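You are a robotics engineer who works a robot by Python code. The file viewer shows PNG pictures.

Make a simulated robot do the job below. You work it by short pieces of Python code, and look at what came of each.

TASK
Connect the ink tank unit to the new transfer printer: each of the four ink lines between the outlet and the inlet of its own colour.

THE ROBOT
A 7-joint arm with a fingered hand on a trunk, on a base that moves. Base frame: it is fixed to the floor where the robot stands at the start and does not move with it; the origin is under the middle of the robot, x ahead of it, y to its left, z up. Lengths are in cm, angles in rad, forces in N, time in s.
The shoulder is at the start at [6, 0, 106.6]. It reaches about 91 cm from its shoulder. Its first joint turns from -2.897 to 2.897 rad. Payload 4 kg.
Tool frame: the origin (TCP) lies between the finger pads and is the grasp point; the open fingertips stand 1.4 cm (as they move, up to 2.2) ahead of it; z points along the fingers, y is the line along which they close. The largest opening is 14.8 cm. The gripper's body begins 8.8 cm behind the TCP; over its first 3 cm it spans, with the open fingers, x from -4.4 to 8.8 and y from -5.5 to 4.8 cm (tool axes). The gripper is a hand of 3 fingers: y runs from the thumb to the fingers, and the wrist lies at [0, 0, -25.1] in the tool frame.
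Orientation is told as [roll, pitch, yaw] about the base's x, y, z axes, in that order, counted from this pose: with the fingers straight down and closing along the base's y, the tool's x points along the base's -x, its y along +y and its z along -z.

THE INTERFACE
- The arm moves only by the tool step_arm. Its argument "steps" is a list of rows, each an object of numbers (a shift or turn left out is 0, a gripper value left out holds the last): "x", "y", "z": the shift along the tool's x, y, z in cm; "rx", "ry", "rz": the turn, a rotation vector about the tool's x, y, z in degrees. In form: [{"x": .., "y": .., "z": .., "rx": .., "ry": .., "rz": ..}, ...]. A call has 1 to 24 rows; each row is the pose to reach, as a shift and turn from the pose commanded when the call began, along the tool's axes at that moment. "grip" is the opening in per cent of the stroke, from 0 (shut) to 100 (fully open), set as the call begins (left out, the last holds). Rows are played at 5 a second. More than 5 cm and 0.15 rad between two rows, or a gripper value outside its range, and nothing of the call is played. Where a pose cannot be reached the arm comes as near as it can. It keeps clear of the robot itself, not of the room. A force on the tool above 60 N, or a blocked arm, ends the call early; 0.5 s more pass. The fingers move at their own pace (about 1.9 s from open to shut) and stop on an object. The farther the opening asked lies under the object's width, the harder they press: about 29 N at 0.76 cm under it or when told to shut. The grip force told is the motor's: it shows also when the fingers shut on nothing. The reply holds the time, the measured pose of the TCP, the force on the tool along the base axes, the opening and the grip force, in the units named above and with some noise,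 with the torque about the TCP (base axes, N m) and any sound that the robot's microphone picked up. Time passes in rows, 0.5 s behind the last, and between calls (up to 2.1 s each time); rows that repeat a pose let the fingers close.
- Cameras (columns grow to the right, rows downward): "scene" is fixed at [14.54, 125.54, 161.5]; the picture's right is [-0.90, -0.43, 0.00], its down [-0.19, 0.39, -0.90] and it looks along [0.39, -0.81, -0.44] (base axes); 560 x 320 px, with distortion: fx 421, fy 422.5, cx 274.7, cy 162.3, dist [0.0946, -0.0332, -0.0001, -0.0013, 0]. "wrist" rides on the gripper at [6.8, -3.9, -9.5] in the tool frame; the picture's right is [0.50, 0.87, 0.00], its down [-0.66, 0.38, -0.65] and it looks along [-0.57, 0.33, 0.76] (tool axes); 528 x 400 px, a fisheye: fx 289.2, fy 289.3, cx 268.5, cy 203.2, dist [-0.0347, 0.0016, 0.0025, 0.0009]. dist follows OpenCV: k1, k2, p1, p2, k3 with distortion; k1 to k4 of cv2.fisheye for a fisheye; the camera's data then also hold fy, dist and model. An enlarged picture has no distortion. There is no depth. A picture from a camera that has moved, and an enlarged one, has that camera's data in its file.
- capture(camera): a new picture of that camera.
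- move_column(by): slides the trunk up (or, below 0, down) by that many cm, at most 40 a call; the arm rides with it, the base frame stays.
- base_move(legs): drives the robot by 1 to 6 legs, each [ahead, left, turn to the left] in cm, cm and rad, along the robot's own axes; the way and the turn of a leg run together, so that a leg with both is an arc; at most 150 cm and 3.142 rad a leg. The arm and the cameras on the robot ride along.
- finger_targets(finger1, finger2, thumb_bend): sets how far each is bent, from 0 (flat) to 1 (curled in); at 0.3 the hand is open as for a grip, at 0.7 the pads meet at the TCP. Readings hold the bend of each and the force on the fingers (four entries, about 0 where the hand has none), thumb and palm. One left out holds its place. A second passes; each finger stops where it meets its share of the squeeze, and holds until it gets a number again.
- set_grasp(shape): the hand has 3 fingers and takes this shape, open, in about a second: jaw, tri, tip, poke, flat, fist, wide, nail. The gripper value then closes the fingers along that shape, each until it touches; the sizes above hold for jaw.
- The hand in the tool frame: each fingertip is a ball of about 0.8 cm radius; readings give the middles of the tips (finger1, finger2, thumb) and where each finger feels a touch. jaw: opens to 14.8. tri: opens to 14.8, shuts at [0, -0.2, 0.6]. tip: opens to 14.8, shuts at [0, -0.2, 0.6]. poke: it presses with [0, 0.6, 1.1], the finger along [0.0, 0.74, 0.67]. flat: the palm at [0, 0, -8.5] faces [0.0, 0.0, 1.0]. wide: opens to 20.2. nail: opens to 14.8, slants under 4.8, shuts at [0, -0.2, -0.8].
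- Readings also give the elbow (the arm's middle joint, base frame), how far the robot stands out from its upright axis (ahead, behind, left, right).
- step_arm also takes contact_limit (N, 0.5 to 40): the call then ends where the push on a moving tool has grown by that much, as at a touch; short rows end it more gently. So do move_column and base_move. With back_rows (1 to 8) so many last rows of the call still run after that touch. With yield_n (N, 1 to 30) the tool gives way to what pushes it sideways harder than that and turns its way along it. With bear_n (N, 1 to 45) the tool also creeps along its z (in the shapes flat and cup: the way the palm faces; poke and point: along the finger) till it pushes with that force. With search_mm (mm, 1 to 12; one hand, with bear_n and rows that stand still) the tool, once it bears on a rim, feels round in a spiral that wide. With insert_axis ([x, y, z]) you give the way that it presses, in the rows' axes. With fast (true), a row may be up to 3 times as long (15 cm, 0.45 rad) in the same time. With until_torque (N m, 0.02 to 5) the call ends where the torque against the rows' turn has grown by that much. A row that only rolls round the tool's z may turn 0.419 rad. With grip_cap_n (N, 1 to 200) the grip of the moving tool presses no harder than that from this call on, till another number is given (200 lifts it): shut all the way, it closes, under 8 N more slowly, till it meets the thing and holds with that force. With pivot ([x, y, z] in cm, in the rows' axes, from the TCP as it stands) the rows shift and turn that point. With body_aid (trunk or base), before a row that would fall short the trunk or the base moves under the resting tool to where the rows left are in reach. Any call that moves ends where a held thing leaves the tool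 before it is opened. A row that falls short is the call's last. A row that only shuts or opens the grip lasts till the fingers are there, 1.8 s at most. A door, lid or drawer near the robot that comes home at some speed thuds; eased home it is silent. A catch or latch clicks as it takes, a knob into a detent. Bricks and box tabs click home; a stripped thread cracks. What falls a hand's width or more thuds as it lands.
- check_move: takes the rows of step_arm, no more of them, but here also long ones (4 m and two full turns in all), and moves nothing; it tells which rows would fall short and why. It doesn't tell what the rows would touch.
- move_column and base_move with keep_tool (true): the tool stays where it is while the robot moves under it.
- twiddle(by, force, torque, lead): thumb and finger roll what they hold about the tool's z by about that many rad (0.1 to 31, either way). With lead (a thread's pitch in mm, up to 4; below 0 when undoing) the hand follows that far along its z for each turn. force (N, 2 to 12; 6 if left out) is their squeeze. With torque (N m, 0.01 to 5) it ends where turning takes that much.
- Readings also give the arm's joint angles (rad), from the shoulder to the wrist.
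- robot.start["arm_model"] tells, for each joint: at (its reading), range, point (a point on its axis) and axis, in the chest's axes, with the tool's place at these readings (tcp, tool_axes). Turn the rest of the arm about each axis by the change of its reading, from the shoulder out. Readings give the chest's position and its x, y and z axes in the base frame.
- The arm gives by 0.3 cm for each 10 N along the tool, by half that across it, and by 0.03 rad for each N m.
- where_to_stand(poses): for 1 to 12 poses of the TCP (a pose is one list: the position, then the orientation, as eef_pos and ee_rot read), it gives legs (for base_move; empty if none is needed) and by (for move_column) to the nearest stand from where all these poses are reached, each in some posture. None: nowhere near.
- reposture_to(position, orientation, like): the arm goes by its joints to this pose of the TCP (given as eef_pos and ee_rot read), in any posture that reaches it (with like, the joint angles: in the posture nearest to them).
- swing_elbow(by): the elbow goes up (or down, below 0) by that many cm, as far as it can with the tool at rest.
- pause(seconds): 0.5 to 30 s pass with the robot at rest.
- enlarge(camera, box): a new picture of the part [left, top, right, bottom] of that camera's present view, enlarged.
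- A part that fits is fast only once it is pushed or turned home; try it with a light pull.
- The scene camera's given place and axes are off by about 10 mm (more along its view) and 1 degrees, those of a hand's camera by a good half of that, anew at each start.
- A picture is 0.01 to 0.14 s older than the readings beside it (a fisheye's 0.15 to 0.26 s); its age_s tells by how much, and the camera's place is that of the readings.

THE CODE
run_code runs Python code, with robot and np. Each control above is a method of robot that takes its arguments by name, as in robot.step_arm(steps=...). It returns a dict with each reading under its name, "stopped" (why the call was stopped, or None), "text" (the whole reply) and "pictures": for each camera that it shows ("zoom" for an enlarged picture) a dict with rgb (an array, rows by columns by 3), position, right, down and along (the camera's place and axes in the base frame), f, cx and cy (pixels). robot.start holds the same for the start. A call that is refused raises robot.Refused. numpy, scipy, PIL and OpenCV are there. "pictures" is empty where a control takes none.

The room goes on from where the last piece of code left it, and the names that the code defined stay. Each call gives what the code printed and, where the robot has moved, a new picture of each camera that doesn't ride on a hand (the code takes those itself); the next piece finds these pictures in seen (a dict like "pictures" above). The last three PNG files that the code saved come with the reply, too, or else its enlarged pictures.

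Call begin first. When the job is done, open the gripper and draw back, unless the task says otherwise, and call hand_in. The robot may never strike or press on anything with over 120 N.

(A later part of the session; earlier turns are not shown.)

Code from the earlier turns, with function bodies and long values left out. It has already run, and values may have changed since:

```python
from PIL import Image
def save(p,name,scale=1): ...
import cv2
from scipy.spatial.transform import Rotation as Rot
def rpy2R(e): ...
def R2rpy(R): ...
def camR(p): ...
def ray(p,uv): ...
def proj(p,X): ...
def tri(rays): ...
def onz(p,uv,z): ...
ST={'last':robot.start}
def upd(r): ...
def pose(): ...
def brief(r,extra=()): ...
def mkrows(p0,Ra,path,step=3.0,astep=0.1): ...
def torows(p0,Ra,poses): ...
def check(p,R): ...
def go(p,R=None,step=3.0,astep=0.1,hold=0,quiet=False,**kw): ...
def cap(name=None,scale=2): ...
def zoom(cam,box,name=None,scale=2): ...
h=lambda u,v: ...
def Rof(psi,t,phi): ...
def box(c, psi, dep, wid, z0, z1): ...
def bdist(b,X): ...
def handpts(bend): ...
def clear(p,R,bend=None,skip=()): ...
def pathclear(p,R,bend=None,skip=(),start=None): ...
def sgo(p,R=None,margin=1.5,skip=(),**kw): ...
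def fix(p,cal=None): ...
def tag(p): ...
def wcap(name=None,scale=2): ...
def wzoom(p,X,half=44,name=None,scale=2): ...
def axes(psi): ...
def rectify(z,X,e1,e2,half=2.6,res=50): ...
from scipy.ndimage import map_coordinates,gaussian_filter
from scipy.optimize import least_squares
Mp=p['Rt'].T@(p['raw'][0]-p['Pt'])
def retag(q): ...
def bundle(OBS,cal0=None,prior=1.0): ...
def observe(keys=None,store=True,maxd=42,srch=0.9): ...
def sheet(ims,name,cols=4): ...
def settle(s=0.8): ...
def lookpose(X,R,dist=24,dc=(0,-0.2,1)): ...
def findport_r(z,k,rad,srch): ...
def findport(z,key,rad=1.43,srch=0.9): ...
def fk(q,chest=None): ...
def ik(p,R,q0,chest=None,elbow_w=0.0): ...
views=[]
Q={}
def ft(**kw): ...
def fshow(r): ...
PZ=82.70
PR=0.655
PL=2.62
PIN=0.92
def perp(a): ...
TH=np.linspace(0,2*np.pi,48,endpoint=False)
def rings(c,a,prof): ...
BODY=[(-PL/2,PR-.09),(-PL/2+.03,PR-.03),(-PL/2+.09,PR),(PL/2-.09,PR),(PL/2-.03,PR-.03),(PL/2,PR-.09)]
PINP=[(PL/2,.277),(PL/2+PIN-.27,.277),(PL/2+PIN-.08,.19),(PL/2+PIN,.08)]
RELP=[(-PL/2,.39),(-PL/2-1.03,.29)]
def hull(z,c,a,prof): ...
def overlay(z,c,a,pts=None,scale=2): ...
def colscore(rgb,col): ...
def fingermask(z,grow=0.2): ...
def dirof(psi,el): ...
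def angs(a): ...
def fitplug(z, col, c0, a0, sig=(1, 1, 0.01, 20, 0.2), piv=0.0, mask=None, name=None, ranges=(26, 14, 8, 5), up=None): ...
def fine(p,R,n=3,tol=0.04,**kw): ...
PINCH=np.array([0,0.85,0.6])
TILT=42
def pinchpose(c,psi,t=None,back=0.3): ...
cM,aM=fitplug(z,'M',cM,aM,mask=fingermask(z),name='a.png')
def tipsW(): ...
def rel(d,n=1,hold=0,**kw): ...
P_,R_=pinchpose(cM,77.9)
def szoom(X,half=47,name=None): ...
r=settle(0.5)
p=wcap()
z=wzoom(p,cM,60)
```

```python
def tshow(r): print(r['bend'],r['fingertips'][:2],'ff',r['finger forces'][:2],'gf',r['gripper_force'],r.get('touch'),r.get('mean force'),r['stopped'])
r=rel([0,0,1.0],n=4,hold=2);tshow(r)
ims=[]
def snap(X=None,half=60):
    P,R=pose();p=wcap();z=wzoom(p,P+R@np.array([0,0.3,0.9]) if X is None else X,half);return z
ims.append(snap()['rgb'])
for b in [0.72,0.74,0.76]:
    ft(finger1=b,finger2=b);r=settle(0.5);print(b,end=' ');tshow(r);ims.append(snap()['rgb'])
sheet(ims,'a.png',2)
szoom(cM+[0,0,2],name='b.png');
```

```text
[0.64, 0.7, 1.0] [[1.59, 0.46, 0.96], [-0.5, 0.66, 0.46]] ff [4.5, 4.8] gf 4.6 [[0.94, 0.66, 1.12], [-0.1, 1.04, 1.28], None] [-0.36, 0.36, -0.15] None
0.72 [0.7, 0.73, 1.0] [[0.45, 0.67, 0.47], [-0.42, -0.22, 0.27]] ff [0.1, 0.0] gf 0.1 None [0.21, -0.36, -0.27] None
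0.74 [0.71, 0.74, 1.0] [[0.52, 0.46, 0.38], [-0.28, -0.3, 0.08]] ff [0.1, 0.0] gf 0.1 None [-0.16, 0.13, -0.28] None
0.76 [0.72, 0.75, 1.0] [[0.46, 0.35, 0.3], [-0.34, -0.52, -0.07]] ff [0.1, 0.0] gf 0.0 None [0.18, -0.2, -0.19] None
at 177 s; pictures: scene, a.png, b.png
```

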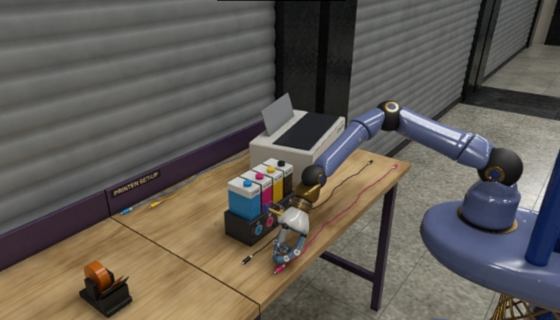

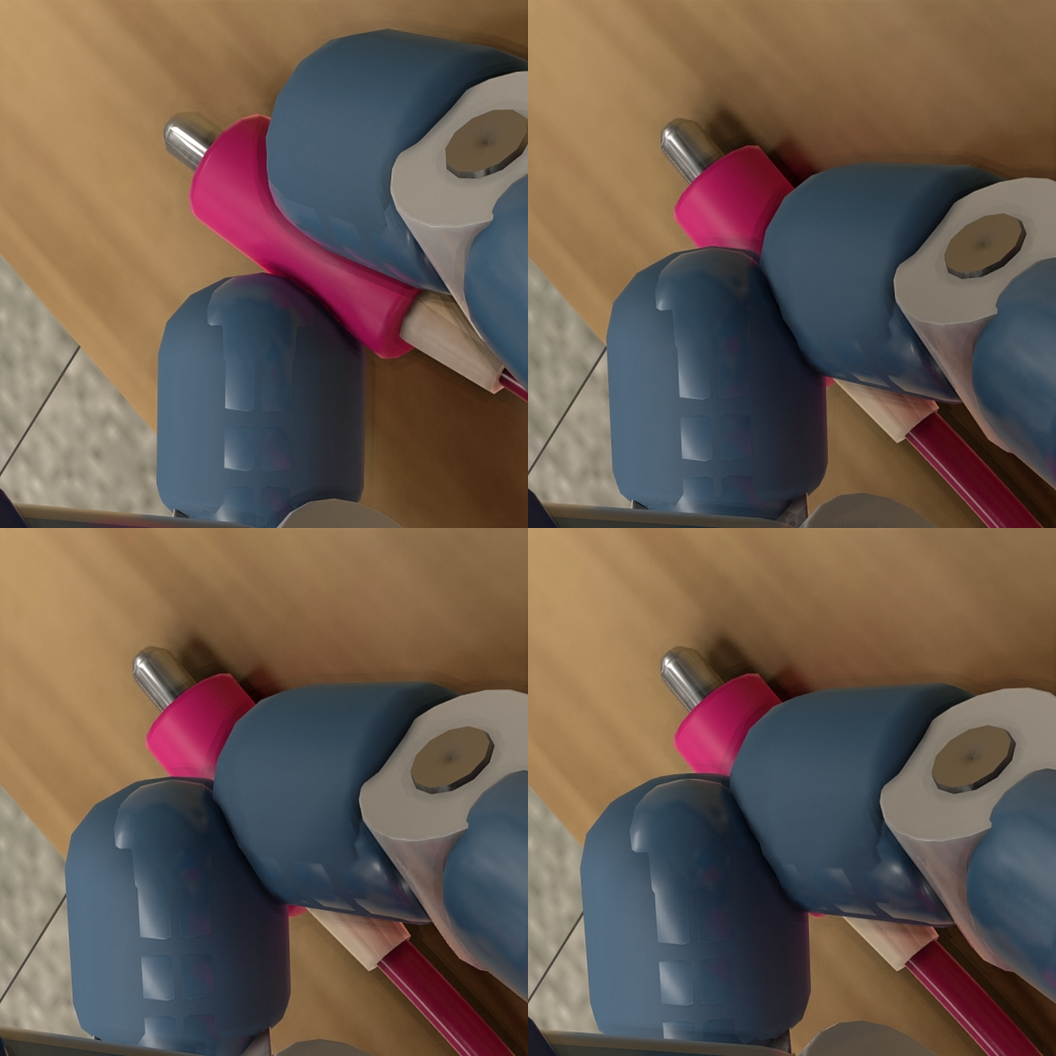

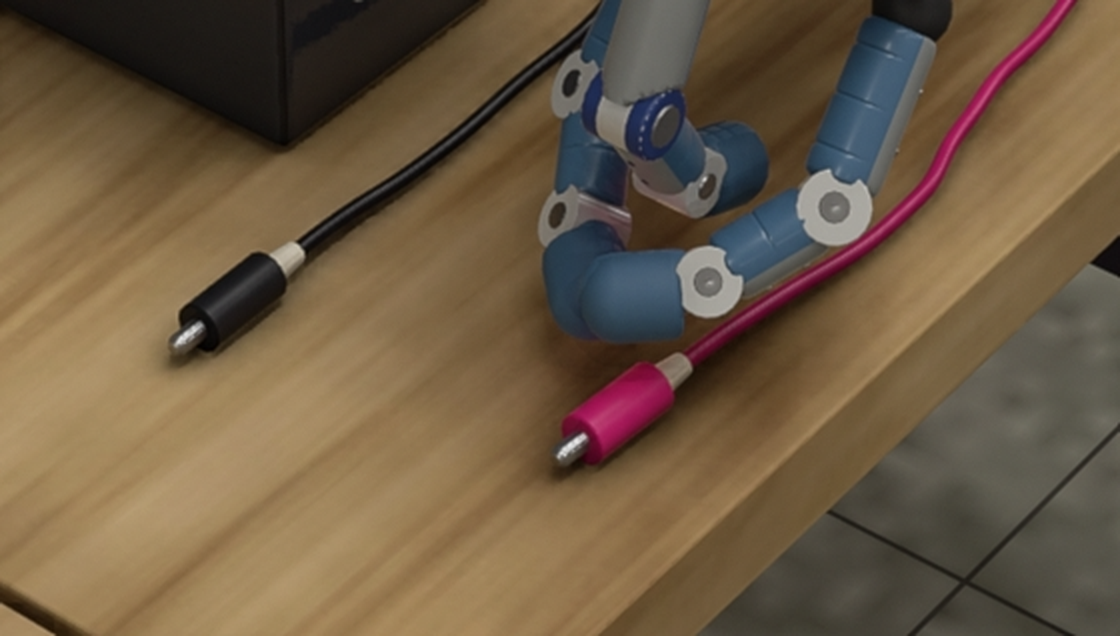

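```python
rel([0,0,2.5],n=3);ft(finger1=0.55,finger2=0.55);r=settle(0.7);tshow(r)
p=wcap();z=wzoom(p,cM,70)
def blob(z,col,near=None,zc=None):
    zc=PZ if zc is None else zc
    m=(gaussian_filter(colscore(z['rgb'],col),1.2)>0).astype(np.uint8)
    d=np.linalg.norm(z['position']-(near if near is not None else z['Pt']));rp=z['f']*PR/d
    k=int(rp*1.1)|1;m=cv2.morphologyEx(m,cv2.MORPH_OPEN,cv2.getStructuringElement(cv2.MORPH_ELLIPSE,(k,k)))
    n,lab,st,cen=cv2.connectedComponentsWithStats(m)
    if n<2: return None
    A=2*rp*z['f']*PL/d
    cand=[i for i in range(1,n) if 0.3*A<st[i,4]<2.2*A] or list(range(1,n))
    i=min(cand,key=lambda i:np.linalg.norm(onz(z,cen[i],zc)-near))
    ys,xs=np.nonzero(lab==i);P=np.array([onz(z,(x,y),zc) for x,y in zip(xs[::37],ys[::37])])
    c=P.mean(0);w,V=np.linalg.eigh(np.cov((P-c).T));a=V[:,-1];a[2]=0
    return c,a/np.linalg.norm(a)
def locate(col,c0,psi0,half=70,name='a.png',mask=True):
    p=wcap();z=wzoom(p,c0,half);c,a=blob(z,col,np.array(c0))
    if a@dirof(psi0,0)<0:a=-a
    c[2]=PZ
    return fitplug(z,col,c,a,mask=fingermask(z,0.1) if mask else None,name=name,ranges=(30,20,12,7,5))
cM,aM=locate('M',cM,78)
```

```text
[0.55, 0.55, 1.0] [[3.07, 1.71, 0.6], [-3.09, 1.73, 0.49]] ff [0.1, 0.0] gf 0.1 None [-0.12, -0.05, -0.07] None
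fit [54.69 41.62 82.7 ] [84.26 -0.  ] dx [ 0.04  0.03 -0.    0.72 -0.  ] n 48 med 2.01
at 180 s; pictures: scene, a.png
```

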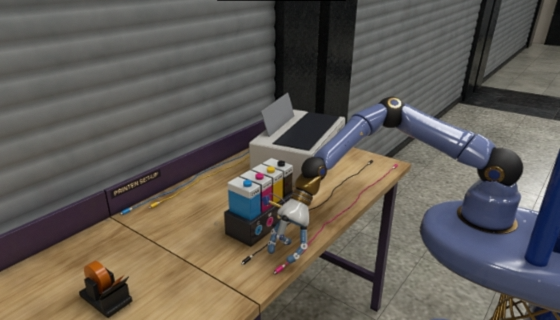

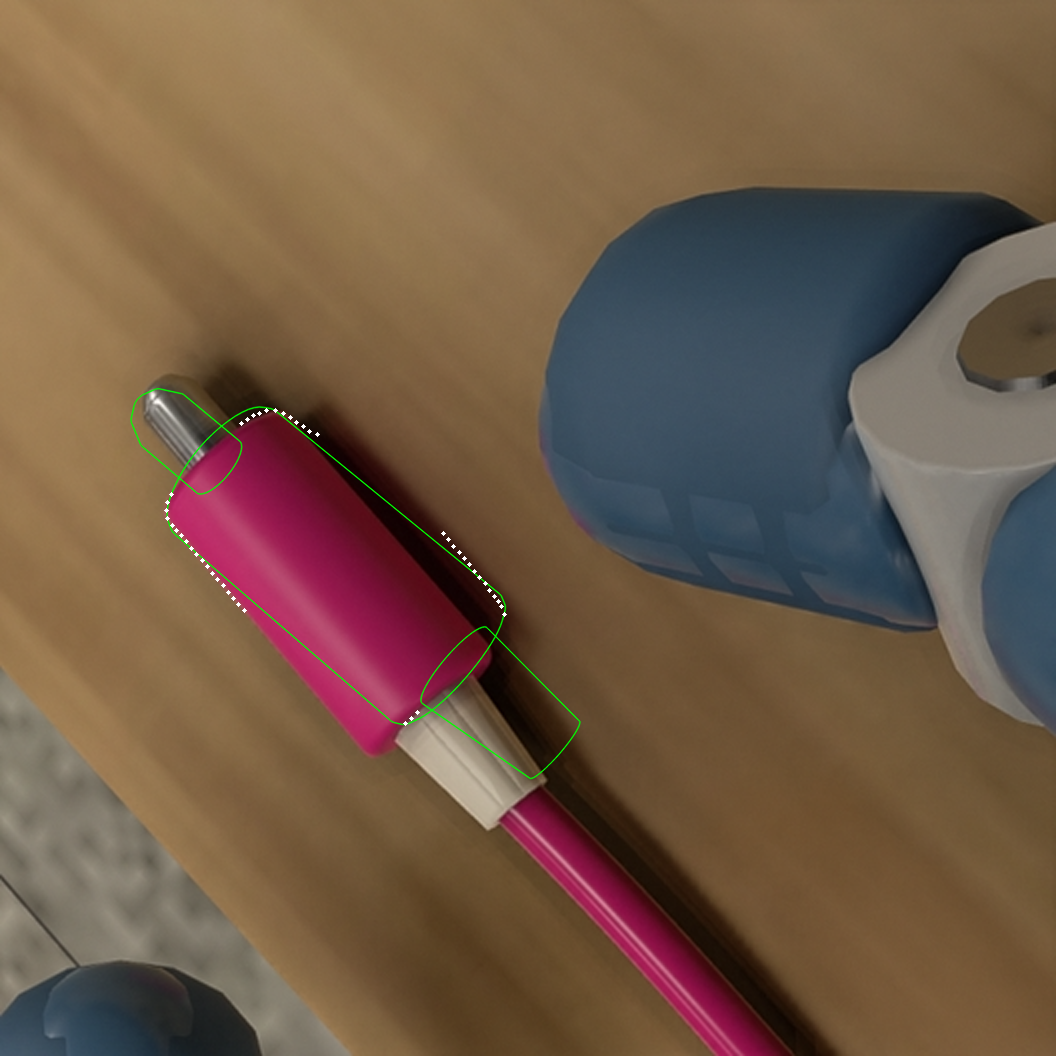

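```python
def colscore(rgb,col):
    f=np.asarray(rgb).astype(float);R_,G_,B_=f[...,0],f[...,1],f[...,2];S=R_+G_+B_+30
    if col=='M': s=np.minimum(((B_-G_)/S-0.02)/0.06,((R_-G_)/S-0.12)/0.12)
    if col=='C': s=((B_-R_)/S-0.25)/0.15
    if col=='Y': s=((G_-B_)/S-0.27)/0.08
    if col=='K': s=((B_-R_)/S+0.075)/0.05-np.maximum(0,S/3-120)/20
    return np.clip(s,-1,1)
cM,aM=locate('M',cM,78)
TILT=48;PINCH=np.array([0,0.6,0.75])
psi=angs(aM)[0];P_,R_=pinchpose(cM,psi,back=0.25)
ft(finger1=0.6,finger2=0.6)
r=sgo(P_+[0,0,3],R_,quiet=True);fine(P_+[0,0,1.6],R_);ft(finger1=0.615,finger2=0.615);r=settle(0.5);brief(r);print(tipsW())
rel([0,0,82.05+1.05-tipsW()[:2,2].mean()],n=3,hold=2)
p=wcap();z=wzoom(p,cM,60);cM,aM=fitplug(z,'M',cM,aM,mask=fingermask(z,0.1),name='a.png')
T=tipsW();lat=np.cross([0,0,1.],aM);print(T,'lateral',(T[:2]-cM)@lat,'along',(T[:2]-cM)@aM)
```

```text
fit [54.52 41.61 82.7 ] [74.47 -0.  ] dx [-0.06 -0.    0.    3.36 -0.  ] n 81 med 0.26
t 185.3 pos [54.4, 41.37, 85.21] rot [-0.835, 0.004, 2.876] F [0.3, -0.6, 0.2] open 3.66 gf 0.0 stop None
[[56.35 40.56 83.99]
 [52.26 41.59 83.9 ]
 [53.14 36.75 85.6 ]]
fit [54.68 41.7  82.7 ] [74.31  0.01] dx [0.13 0.14 0.   0.16 0.01] n 106 med 0.28
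[[56.44 40.46 83.22]
 [52.35 41.49 83.13]
 [53.23 36.65 84.83]] lateral [-2.03  2.19] along [-0.72 -0.83]
at 186 s; pictures: scene, a.png
```

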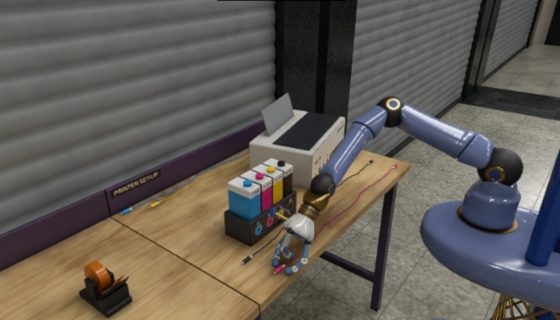

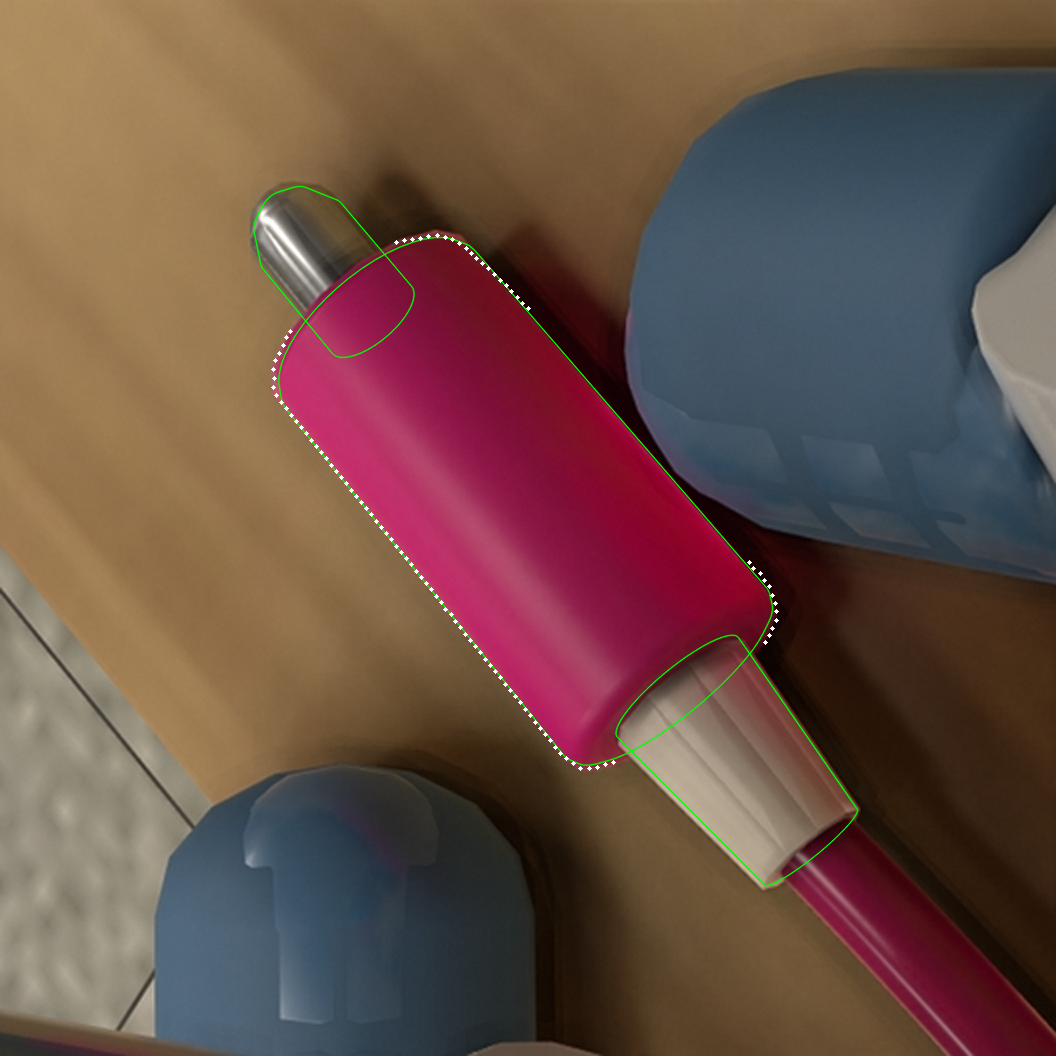

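```python
c2,a2=fitplug(z,'M',cM,aM,sig=(1,1,0.5,20,0.2),mask=fingermask(z,0.1))
print((T[:2]-c2)@lat)
rel(-lat*((T[:2]-c2)@lat).mean(),hold=2)
def tw(r):
    T=tipsW();print(r['bend'][:2],r['fingertips'][:2],'z',T[:2,2],'ff',r['finger forces'][:2],'gf',r['gripper_force'],r.get('touch'),r.get('mean force'),r['stopped'])
def touchdown(lim=1.5,d=0.8):
    r=rel([0,0,-d],n=int(d/0.05),contact_limit=lim);return settle(0.5)
ft(finger1=0.635,finger2=0.635);tw(settle(0.5))
tw(touchdown())
ims=[snap()['rgb']]
ft(finger1=0.655,finger2=0.655);tw(settle(0.5))
tw(touchdown(2.0,0.4));ims.append(snap()['rgb'])
ft(finger1=0.67,finger2=0.67);tw(settle(0.5));ims.append(snap()['rgb'])
ft(finger1=0.685,finger2=0.685);tw(settle(0.5));ims.append(snap()['rgb'])
sheet(ims,'a.png',2);szoom(cM+[0,0,2],name='b.png');
```

```text
fit [54.74 41.63 82.81] [74.44  0.01] dx [-0.05  0.07  0.11 -0.13 -0.  ] n 107 med 0.71
[-1.95  2.27]
[0.63, 0.63] [[1.81, 0.97, 0.55], [-1.78, 1.12, 0.58]] z [83.08 82.93] ff [0.0, 0.0] gf 0.1 None [0.15, -0.04, 0.26] None
[0.63, 0.63] [[1.77, 1.12, 0.59], [-1.8, 1.01, 0.62]] z [82.82 82.87] ff [0.3, 1.9] gf 1.7 [None, [-1.74, 1.56, 1.37], None] [0.3, -0.19, 1.93] None
[0.65, 0.65] [[1.58, 0.8, 0.56], [-1.39, 0.92, 0.54]] z [83.02 82.93] ff [0.0, 0.0] gf 0.1 None [0.4, -0.19, -0.04] None
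[0.65, 0.65] [[1.42, 0.91, 0.64], [-1.53, 0.91, 0.46]] z [82.82 82.93] ff [1.1, 1.8] gf 1.2 [[1.46, 1.41, 1.35], [-1.69, 1.69, 1.02], None] [0.21, 0.24, 2.43] None
[0.7, 0.7] [[1.11, -0.25, 0.57], [-0.98, -0.11, 0.63]] z [83.63 83.48] ff [0.6, 0.9] gf 0.8 [[0.6, 0.18, 1.0], [-0.36, 0.18, 0.97], None] [-0.33, 0.37, 0.09] None
[0.7, 0.7] [[1.02, -0.09, 0.6], [-0.88, -0.03, 0.6]] z [83.55 83.5 ] ff [0.1, 0.2] gf 0.1 None [-0.14, 0.4, 4.4] None
at 199 s; pictures: scene, a.png, b.png
```

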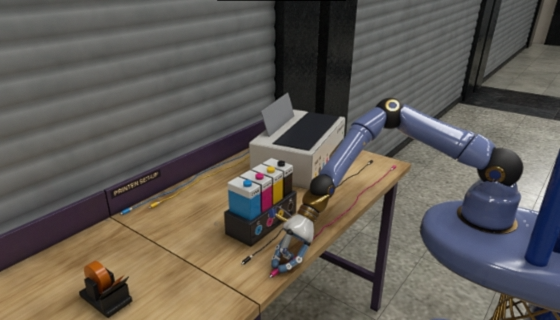

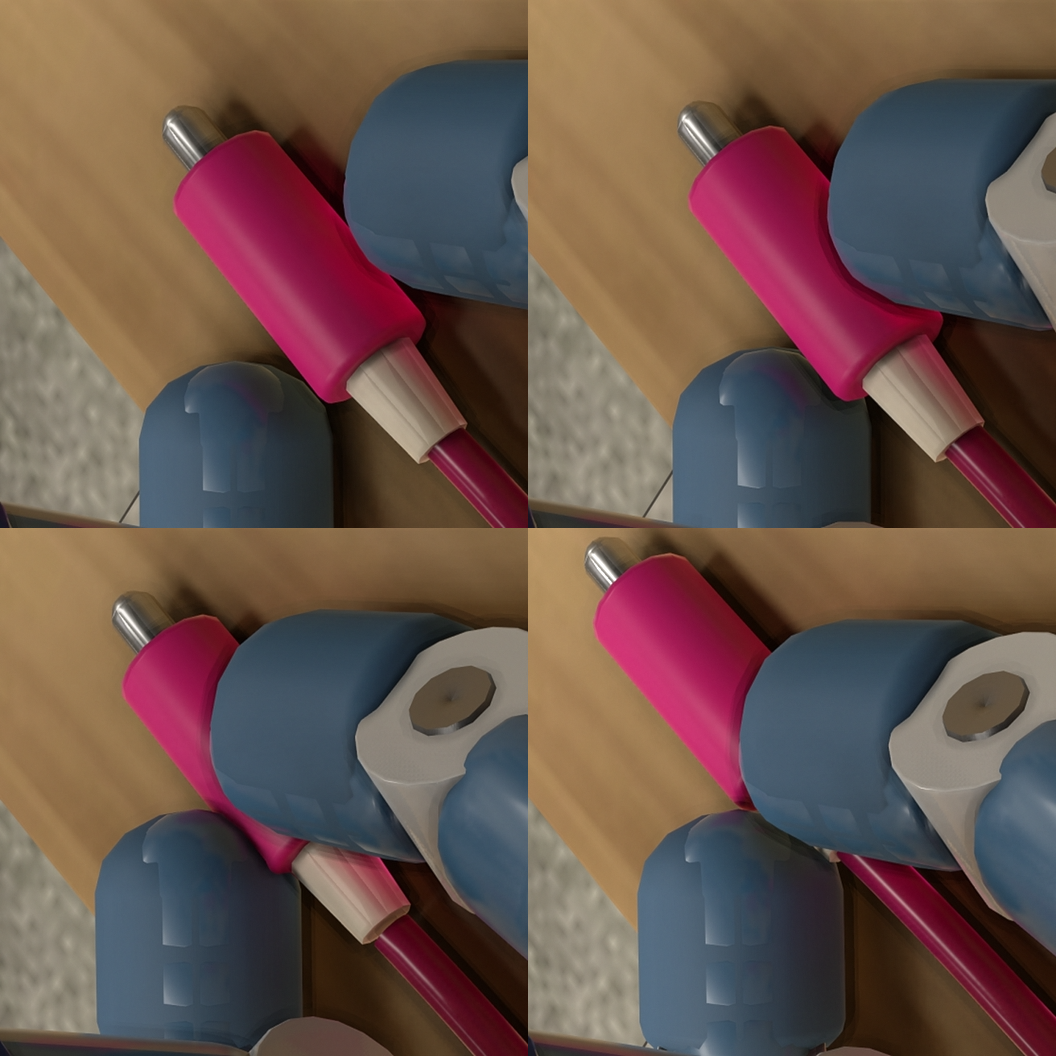

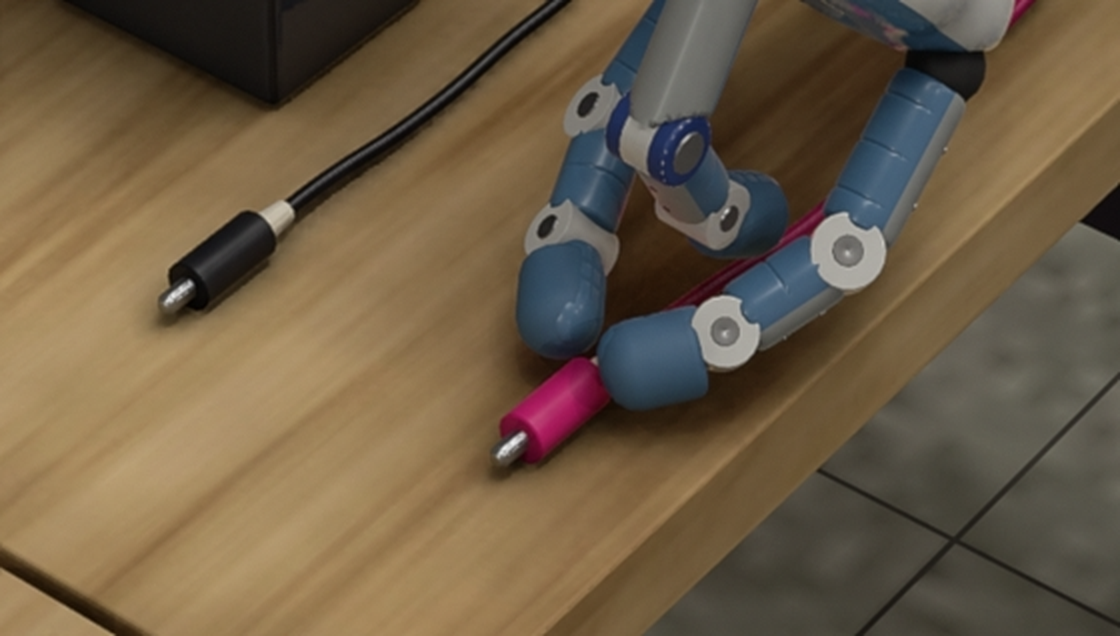

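```python
r=settle(1.0);print(r['text'])
rel([0,0,2.0],n=4,hold=1);tw(settle(1.0))
for b in [0.685,0.67,0.655,0.6]:
    ft(finger1=b,finger2=b);print(b,end=' ');tw(settle(0.5))
```

```text
time_s: 200.4
eef_pos: [54.51, 41.25, 83.91]
ee_rot: [-0.836, 0.003, 2.878]
ft_force: [0.1, 0.3, -0.3]
mean force: [0.04, -0.17, -0.4]
torque: [-0.02, 0.0, -0.03]
opening: 3.59
gripper_force: 0.0
shape: fingers
bend: [0.68, 0.68, 1.0]
finger forces: [0.1, 0.2, 0.0, 0.0, 0.1, 0.0]
fingertips: [[1.01, 0.54, 0.65], [-1.01, 0.55, 0.62], [-0.01, 2.8, -3.92]]
joint angles: [0.173, 1.199, 1.0, 1.665, 2.094, -0.173, -0.166]
elbow: [38.2, -2.32, 116.84]
trunk travel left (down, up): [-50.0, 9.0]
robot x, y, heading: [-0.1, -0.13, 0.004]
stands out: [62.2, 28.5, 42.9, 26.1]
chest position: [0.03, 0.03, 106.51]
chest axes: [[1.0, 0.0, -0.0001], [0.0, 1.0, -0.0001], [0.0001, 0.0001, 1.0]]
[0.68, 0.68] [[1.01, 0.54, 0.65], [-1.01, 0.55, 0.62]] z [85.14 85.14] ff [0.1, 0.0] gf 0.1 None [-0.06, 0.04, -0.03] None
0.685 [0.68, 0.68] [[1.01, 0.54, 0.65], [-1.01, 0.55, 0.62]] z [85.14 85.14] ff [0.1, 0.1] gf 0.0 None [-0.02, -0.25, 0.07] None
0.67 [0.67, 0.67] [[1.11, 0.69, 0.59], [-1.25, 0.7, 0.59]] z [85.07 85.05] ff [0.0, 0.0] gf 0.0 None [0.0, -0.28, -0.14] None
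0.655 [0.65, 0.65] [[1.57, 1.01, 0.62], [-1.56, 0.9, 0.58]] z [84.81 84.91] ff [0.0, 0.1] gf 0.0 None [0.46, -0.24, -0.42] None
0.6 [0.6, 0.6] [[2.29, 1.24, 0.63], [-2.3, 1.36, 0.64]] z [84.63 84.52] ff [0.1, 0.0] gf 0.2 None [-0.25, 0.25, 0.03] None
at 209 s; pictures: scene
```

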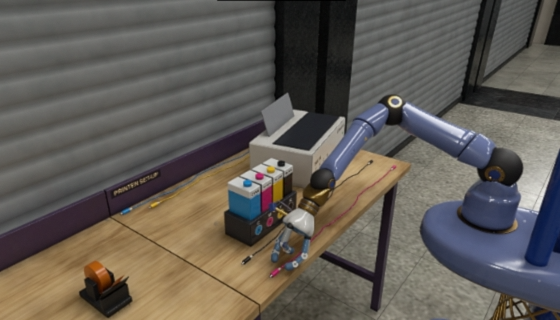

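```python
go(pose()[0]+[0,0,6],quiet=True)
upd(robot.set_grasp(shape='tip'))
r=sgo([53.5,38,92],Rof(75,30,180),grip=40);print(r['joint angles'])
fshow(ft(finger2=1.0));fshow(settle(0.8))
for b,tb in [(0.66,0.45),(0.70,0.48),(0.72,0.5),(0.74,0.52),(0.76,0.54),(0.73,0.5)]:
    ft(finger1=b,thumb_bend=tb);r=settle(0.6);print(b,tb,end=' ');fshow(r)
wcap('w.png');szoom(pose()[0]+[0,0,3],name='b.png');
```

```text
t 214.3 pos [53.55, 38.01, 92.14] rot [-0.001, -0.524, 1.315] F [-0.2, -0.4, -0.2] open 5.96 gf 0.0 stop None
[0.115, 0.927, 1.025, 1.574, 2.463, -0.63, 1.253]
[0.55, 0.88, 0.54] [[3.23, 1.75, 0.55], [1.42, -0.73, -2.38], [0.01, -3.79, 0.62]] [0.0, 0.0, 0.1, 0.0, 0.0, 0.1] open 4.95 gf 0.0
[0.55, 1.0, 0.36] [[3.23, 1.75, 0.55], [1.79, -1.0, -4.5], [0.01, -3.79, 0.62]] [0.0, 0.0, 0.1, 0.1, 0.0, 0.0] open 4.97 gf 0.0
0.66 0.45 [0.66, 1.0, 0.4] [[1.33, 0.83, 0.58], [1.83, -1.02, -4.65], [-0.01, -4.36, 0.14]] [0.0, 0.0, 0.0, 0.1, 0.1, 0.1] open 3.89 gf 0.1
0.7 0.48 [0.7, 1.0, 0.42] [[0.64, 0.39, 0.54], [1.83, -1.02, -4.65], [-0.05, -3.93, 0.09]] [0.1, 0.0, 0.0, 0.1, 0.0, 0.0] open 2.88 gf 0.1
0.72 0.5 [0.72, 1.0, 0.42] [[0.44, 0.19, 0.35], [1.83, -1.02, -4.65], [-0.01, -3.63, 0.11]] [0.1, 0.1, 0.0, 0.0, 0.0, 0.0] open 2.34 gf 0.1
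0.74 0.52 [0.74, 1.0, 0.42] [[0.05, 0.03, 0.06], [1.83, -1.02, -4.65], [-0.03, -3.19, 0.11]] [0.1, 0.0, 0.0, 0.1, 0.0, 0.0] open 1.74 gf 0.0
0.76 0.54 [0.76, 1.0, 0.55] [[-0.11, -0.06, -0.2], [1.83, -1.02, -4.65], [0.0, -2.92, 0.04]] [0.0, 0.0, 0.1, 0.0, 0.0, 0.1] open 1.31 gf 0.1
0.73 0.5 [0.73, 1.0, 0.42] [[0.22, 0.13, 0.16], [1.83, -1.02, -4.65], [0.12, -3.52, -0.02]] [0.0, 0.0, 0.0, 0.0, 0.0, 0.0] open 2.22 gf 0.1
at 226 s; pictures: scene, w.png, b.png
```

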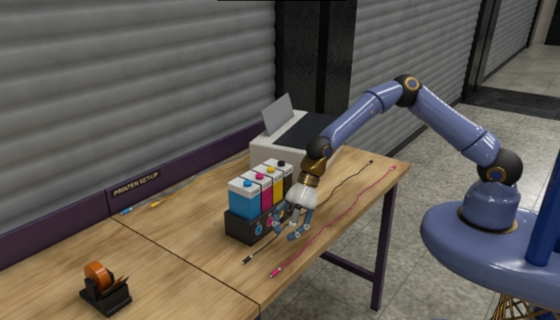

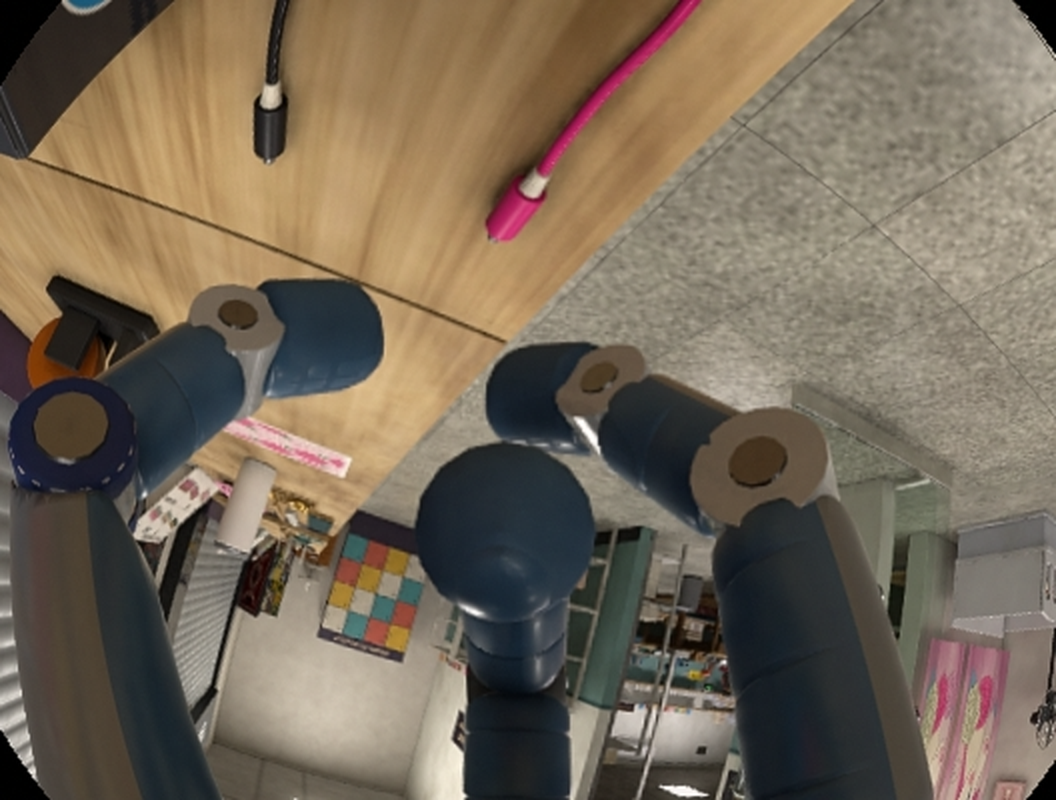

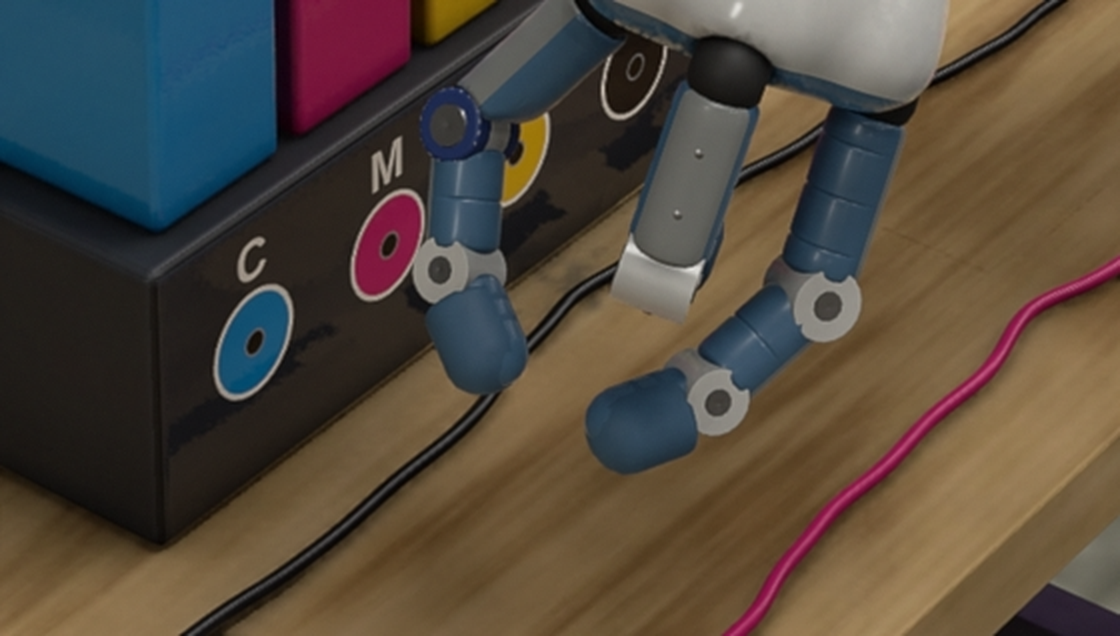

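```python
cM,aM=locate('M',np.array([55,42.8,PZ]),75,half=50,name='v0.png',mask=False)
TILT=28;PINCH=np.array([0.05,-1.55,0.1]);PHI=180
def pinchpose(c,psi,t=None,back=0.25):
    R=Rof(psi,TILT if t is None else t,PHI);return c-back*dirof(psi,0)-R@PINCH,R
psi=angs(aM)[0];P_,R_=pinchpose(cM,psi)
print(clear(P_,R_))
r=sgo(P_+[0,0,3],R_,quiet=True);fine(P_+[0,0,1.8],R_)
p=wcap();z=wzoom(p,cM,60);cM,aM=fitplug(z,'M',cM,aM,sig=(1,1,0.1,20,0.2),name='a.png')
psi=angs(aM)[0];P_,R_=pinchpose(cM,psi);fine(P_+[0,0,0.6],R_)
def tw(r):
    T=tipsW();print(r['bend'],np.array(r['fingertips'])[[0,2]].tolist(),'z',T[[0,2],2],'ff',[r['finger forces'][i] for i in (0,1,4)],'gf',r['gripper_force'],r.get('touch'),r.get('mean force'),r['stopped'])
tw(touchdown(1.5,0.9));print(ST['last']['finger forces'])
z=snap(cM);save(z,'v1.png',2)
```

```text
fit [55.08 43.33 82.7 ] [77.  0.] dx [-0.43 -0.01 -0.    3.39  0.  ] n 88 med 1.52
(-0.67, 'table', 17)
fit [55.08 43.3  82.72] [76.15  0.05] dx [-0.03  0.    0.02  0.85  0.05] n 92 med 0.76
[0.73, 1.0, 0.51] [[0.17, 0.09, 0.31], [-0.05, -3.21, -0.16]] z [82.86 83.37] ff [2.5, 0.1, 0.0] gf 0.9 [[0.85, 0.03, 0.77], None, None] [0.61, -0.53, 2.59] None
[2.5, 0.1, 0.1, 0.1, 0.0, 0.0]
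at 234 s; pictures: scene, v0.png, a.png, v1.png
```

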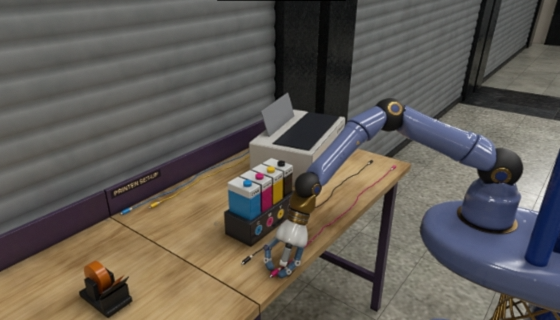

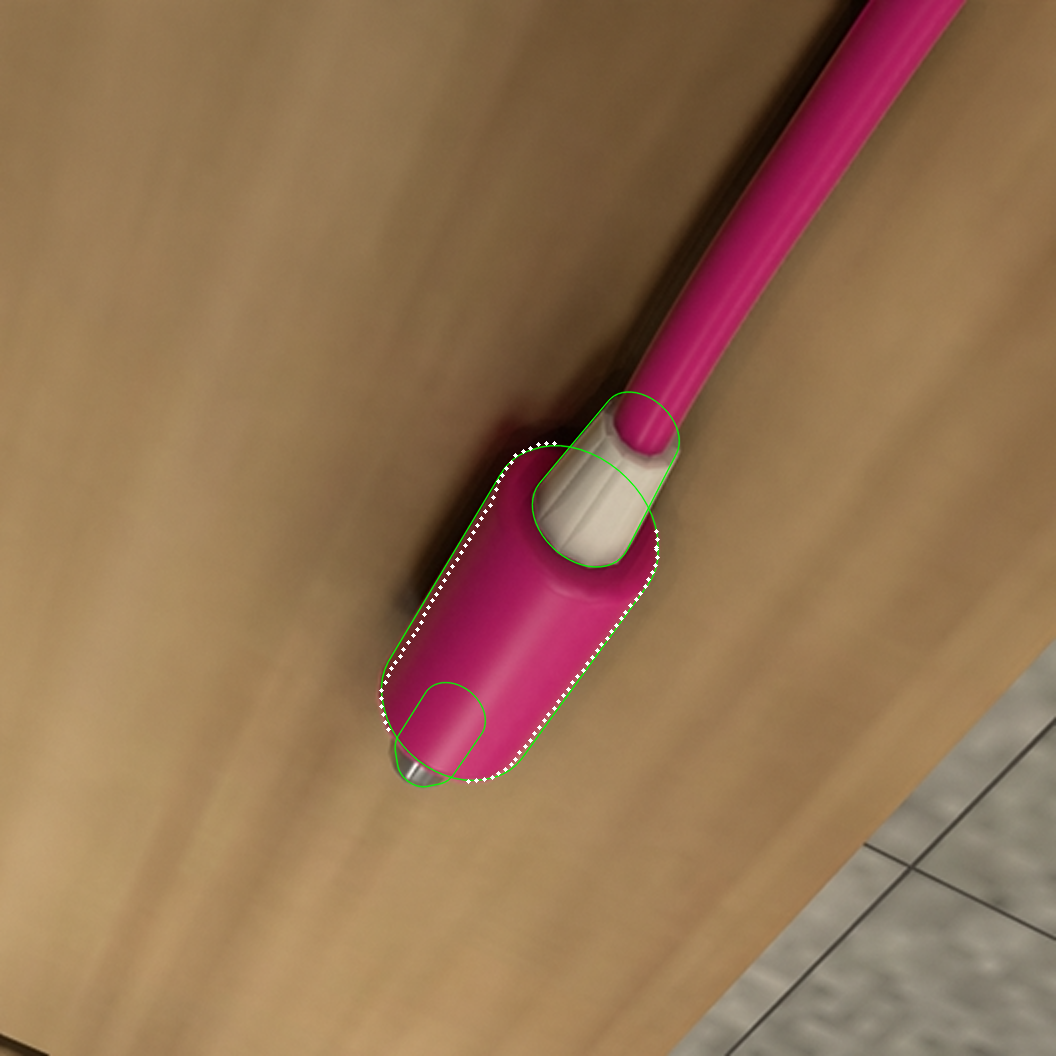

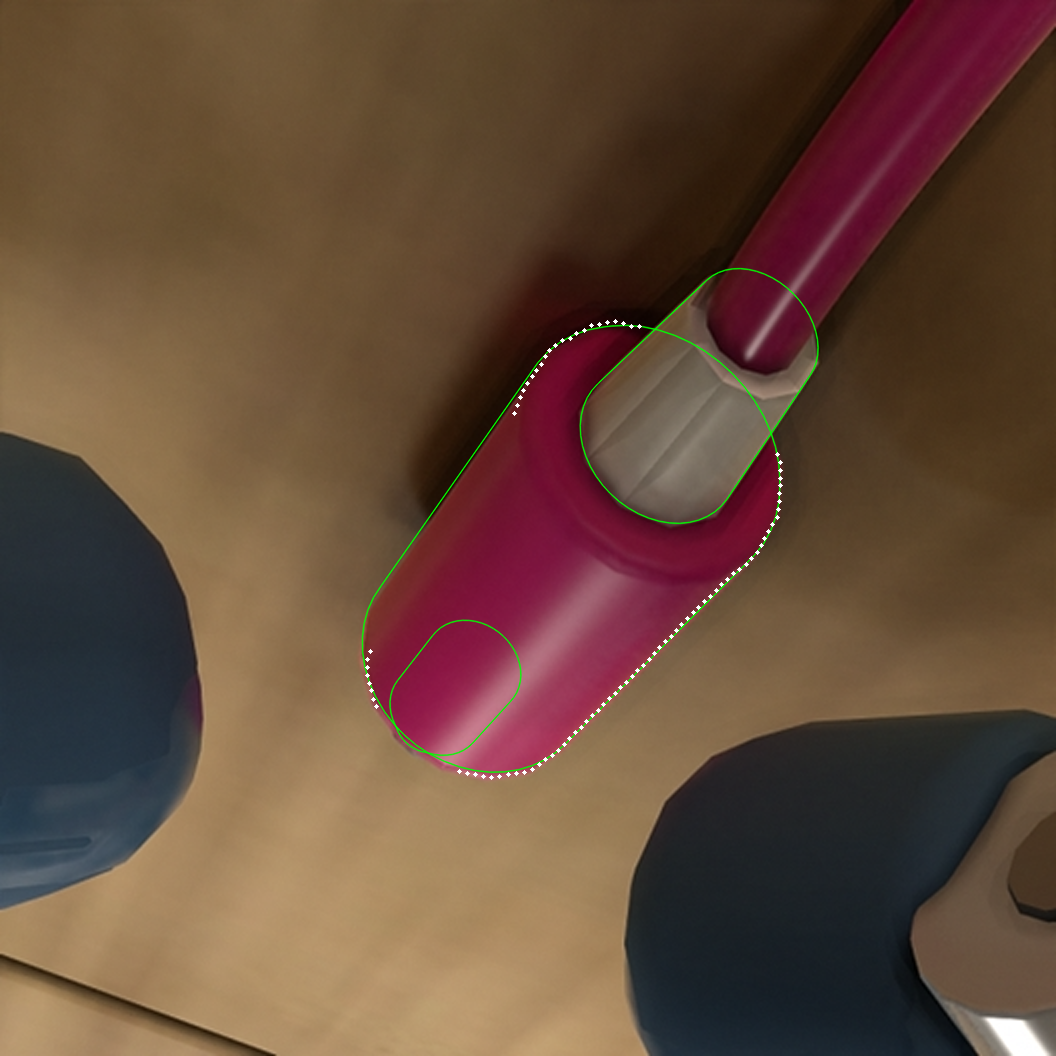

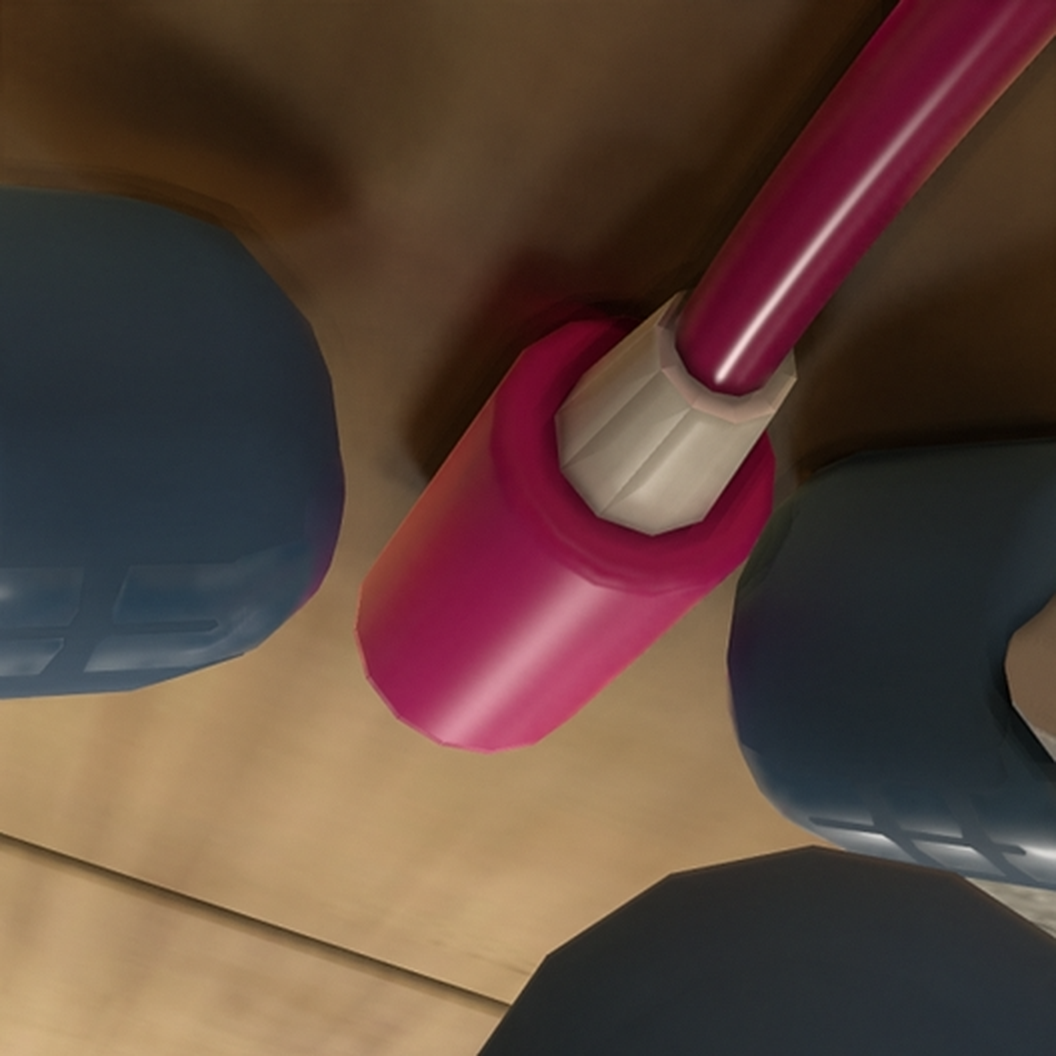

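```python
def turn(axis,deg,about):
    P,R=pose();D=Rot.from_rotvec(np.array(axis)*np.radians(deg)).as_matrix();return about+D@(P-about),D@R
rel([0,0,0.15],hold=2);tw(settle(0.6))
T=tipsW();ang=np.degrees((T[2,2]-T[0,2])/np.linalg.norm(T[2]-T[0]));print(ang)
P_,R_=turn(aM,ang,T[0]);go(P_,R_,astep=0.03,hold=2);tw(settle(0.5))
T=tipsW();lat=np.cross([0,0,1.],aM);print('lateral',(T[[0,2]]-cM)@lat,'along',(T[[0,2]]-cM)@aM)
tw(touchdown(1.5,0.5))
ims=[snap(cM)['rgb']]
r=ft(finger1=0.76,thumb_bend=0.62);tw(r);tw(settle(1.0));ims.append(snap(cM)['rgb'])
sheet(ims,'a.png',2);szoom(cM+[0,0,2],name='b.png');
```

```text
[0.73, 1.0, 0.51] [[0.27, 0.09, 0.19], [-0.05, -3.21, -0.16]] z [82.94 83.38] ff [0.1, 0.0, 0.0] gf 0.1 None [-0.07, -0.05, 0.18] None
7.634311519288557
t 237.0 pos [53.52, 43.29, 83.26] rot [0.154, -0.487, 1.254] F [1.1, -0.6, 0.3] open 1.96 gf 1.1 stop None
[0.73, 1.0, 0.51] [[0.27, 0.09, 0.19], [-0.05, -3.21, -0.16]] z [82.97 82.98] ff [0.1, 0.1, 0.9] gf 0.6 [None, None, [0.61, -3.12, 0.68]] [-0.03, -0.1, 0.64] None
lateral [ 1.67 -1.66] along [-0.53 -0.42]
[0.73, 1.0, 0.51] [[0.27, 0.09, 0.19], [-0.05, -3.21, -0.16]] z [82.87 82.88] ff [0.1, 0.0, 1.7] gf 1.0 [None, None, [0.44, -3.09, 0.74]] [-0.28, 0.41, 1.31] None
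[0.76, 1.0, 0.6] [[-0.31, 0.04, -0.26], [0.01, -2.12, -0.05]] z [83.52 82.89] ff [10.6, 0.1, 11.9] gf 11.6 [[-0.37, -0.49, 0.37], None, [-0.11, -1.64, 0.11]] [0.53, -0.18, 0.72] None
[0.77, 1.0, 0.62] [[-0.49, 0.02, -0.29], [-0.06, -1.6, -0.21]] z [83.85 83.36] ff [7.5, 0.0, 0.0] gf 3.6 [[-0.16, 0.08, 0.3], None, None] [0.58, 0.06, 2.3] None
at 243 s; pictures: scene, a.png, b.png
```

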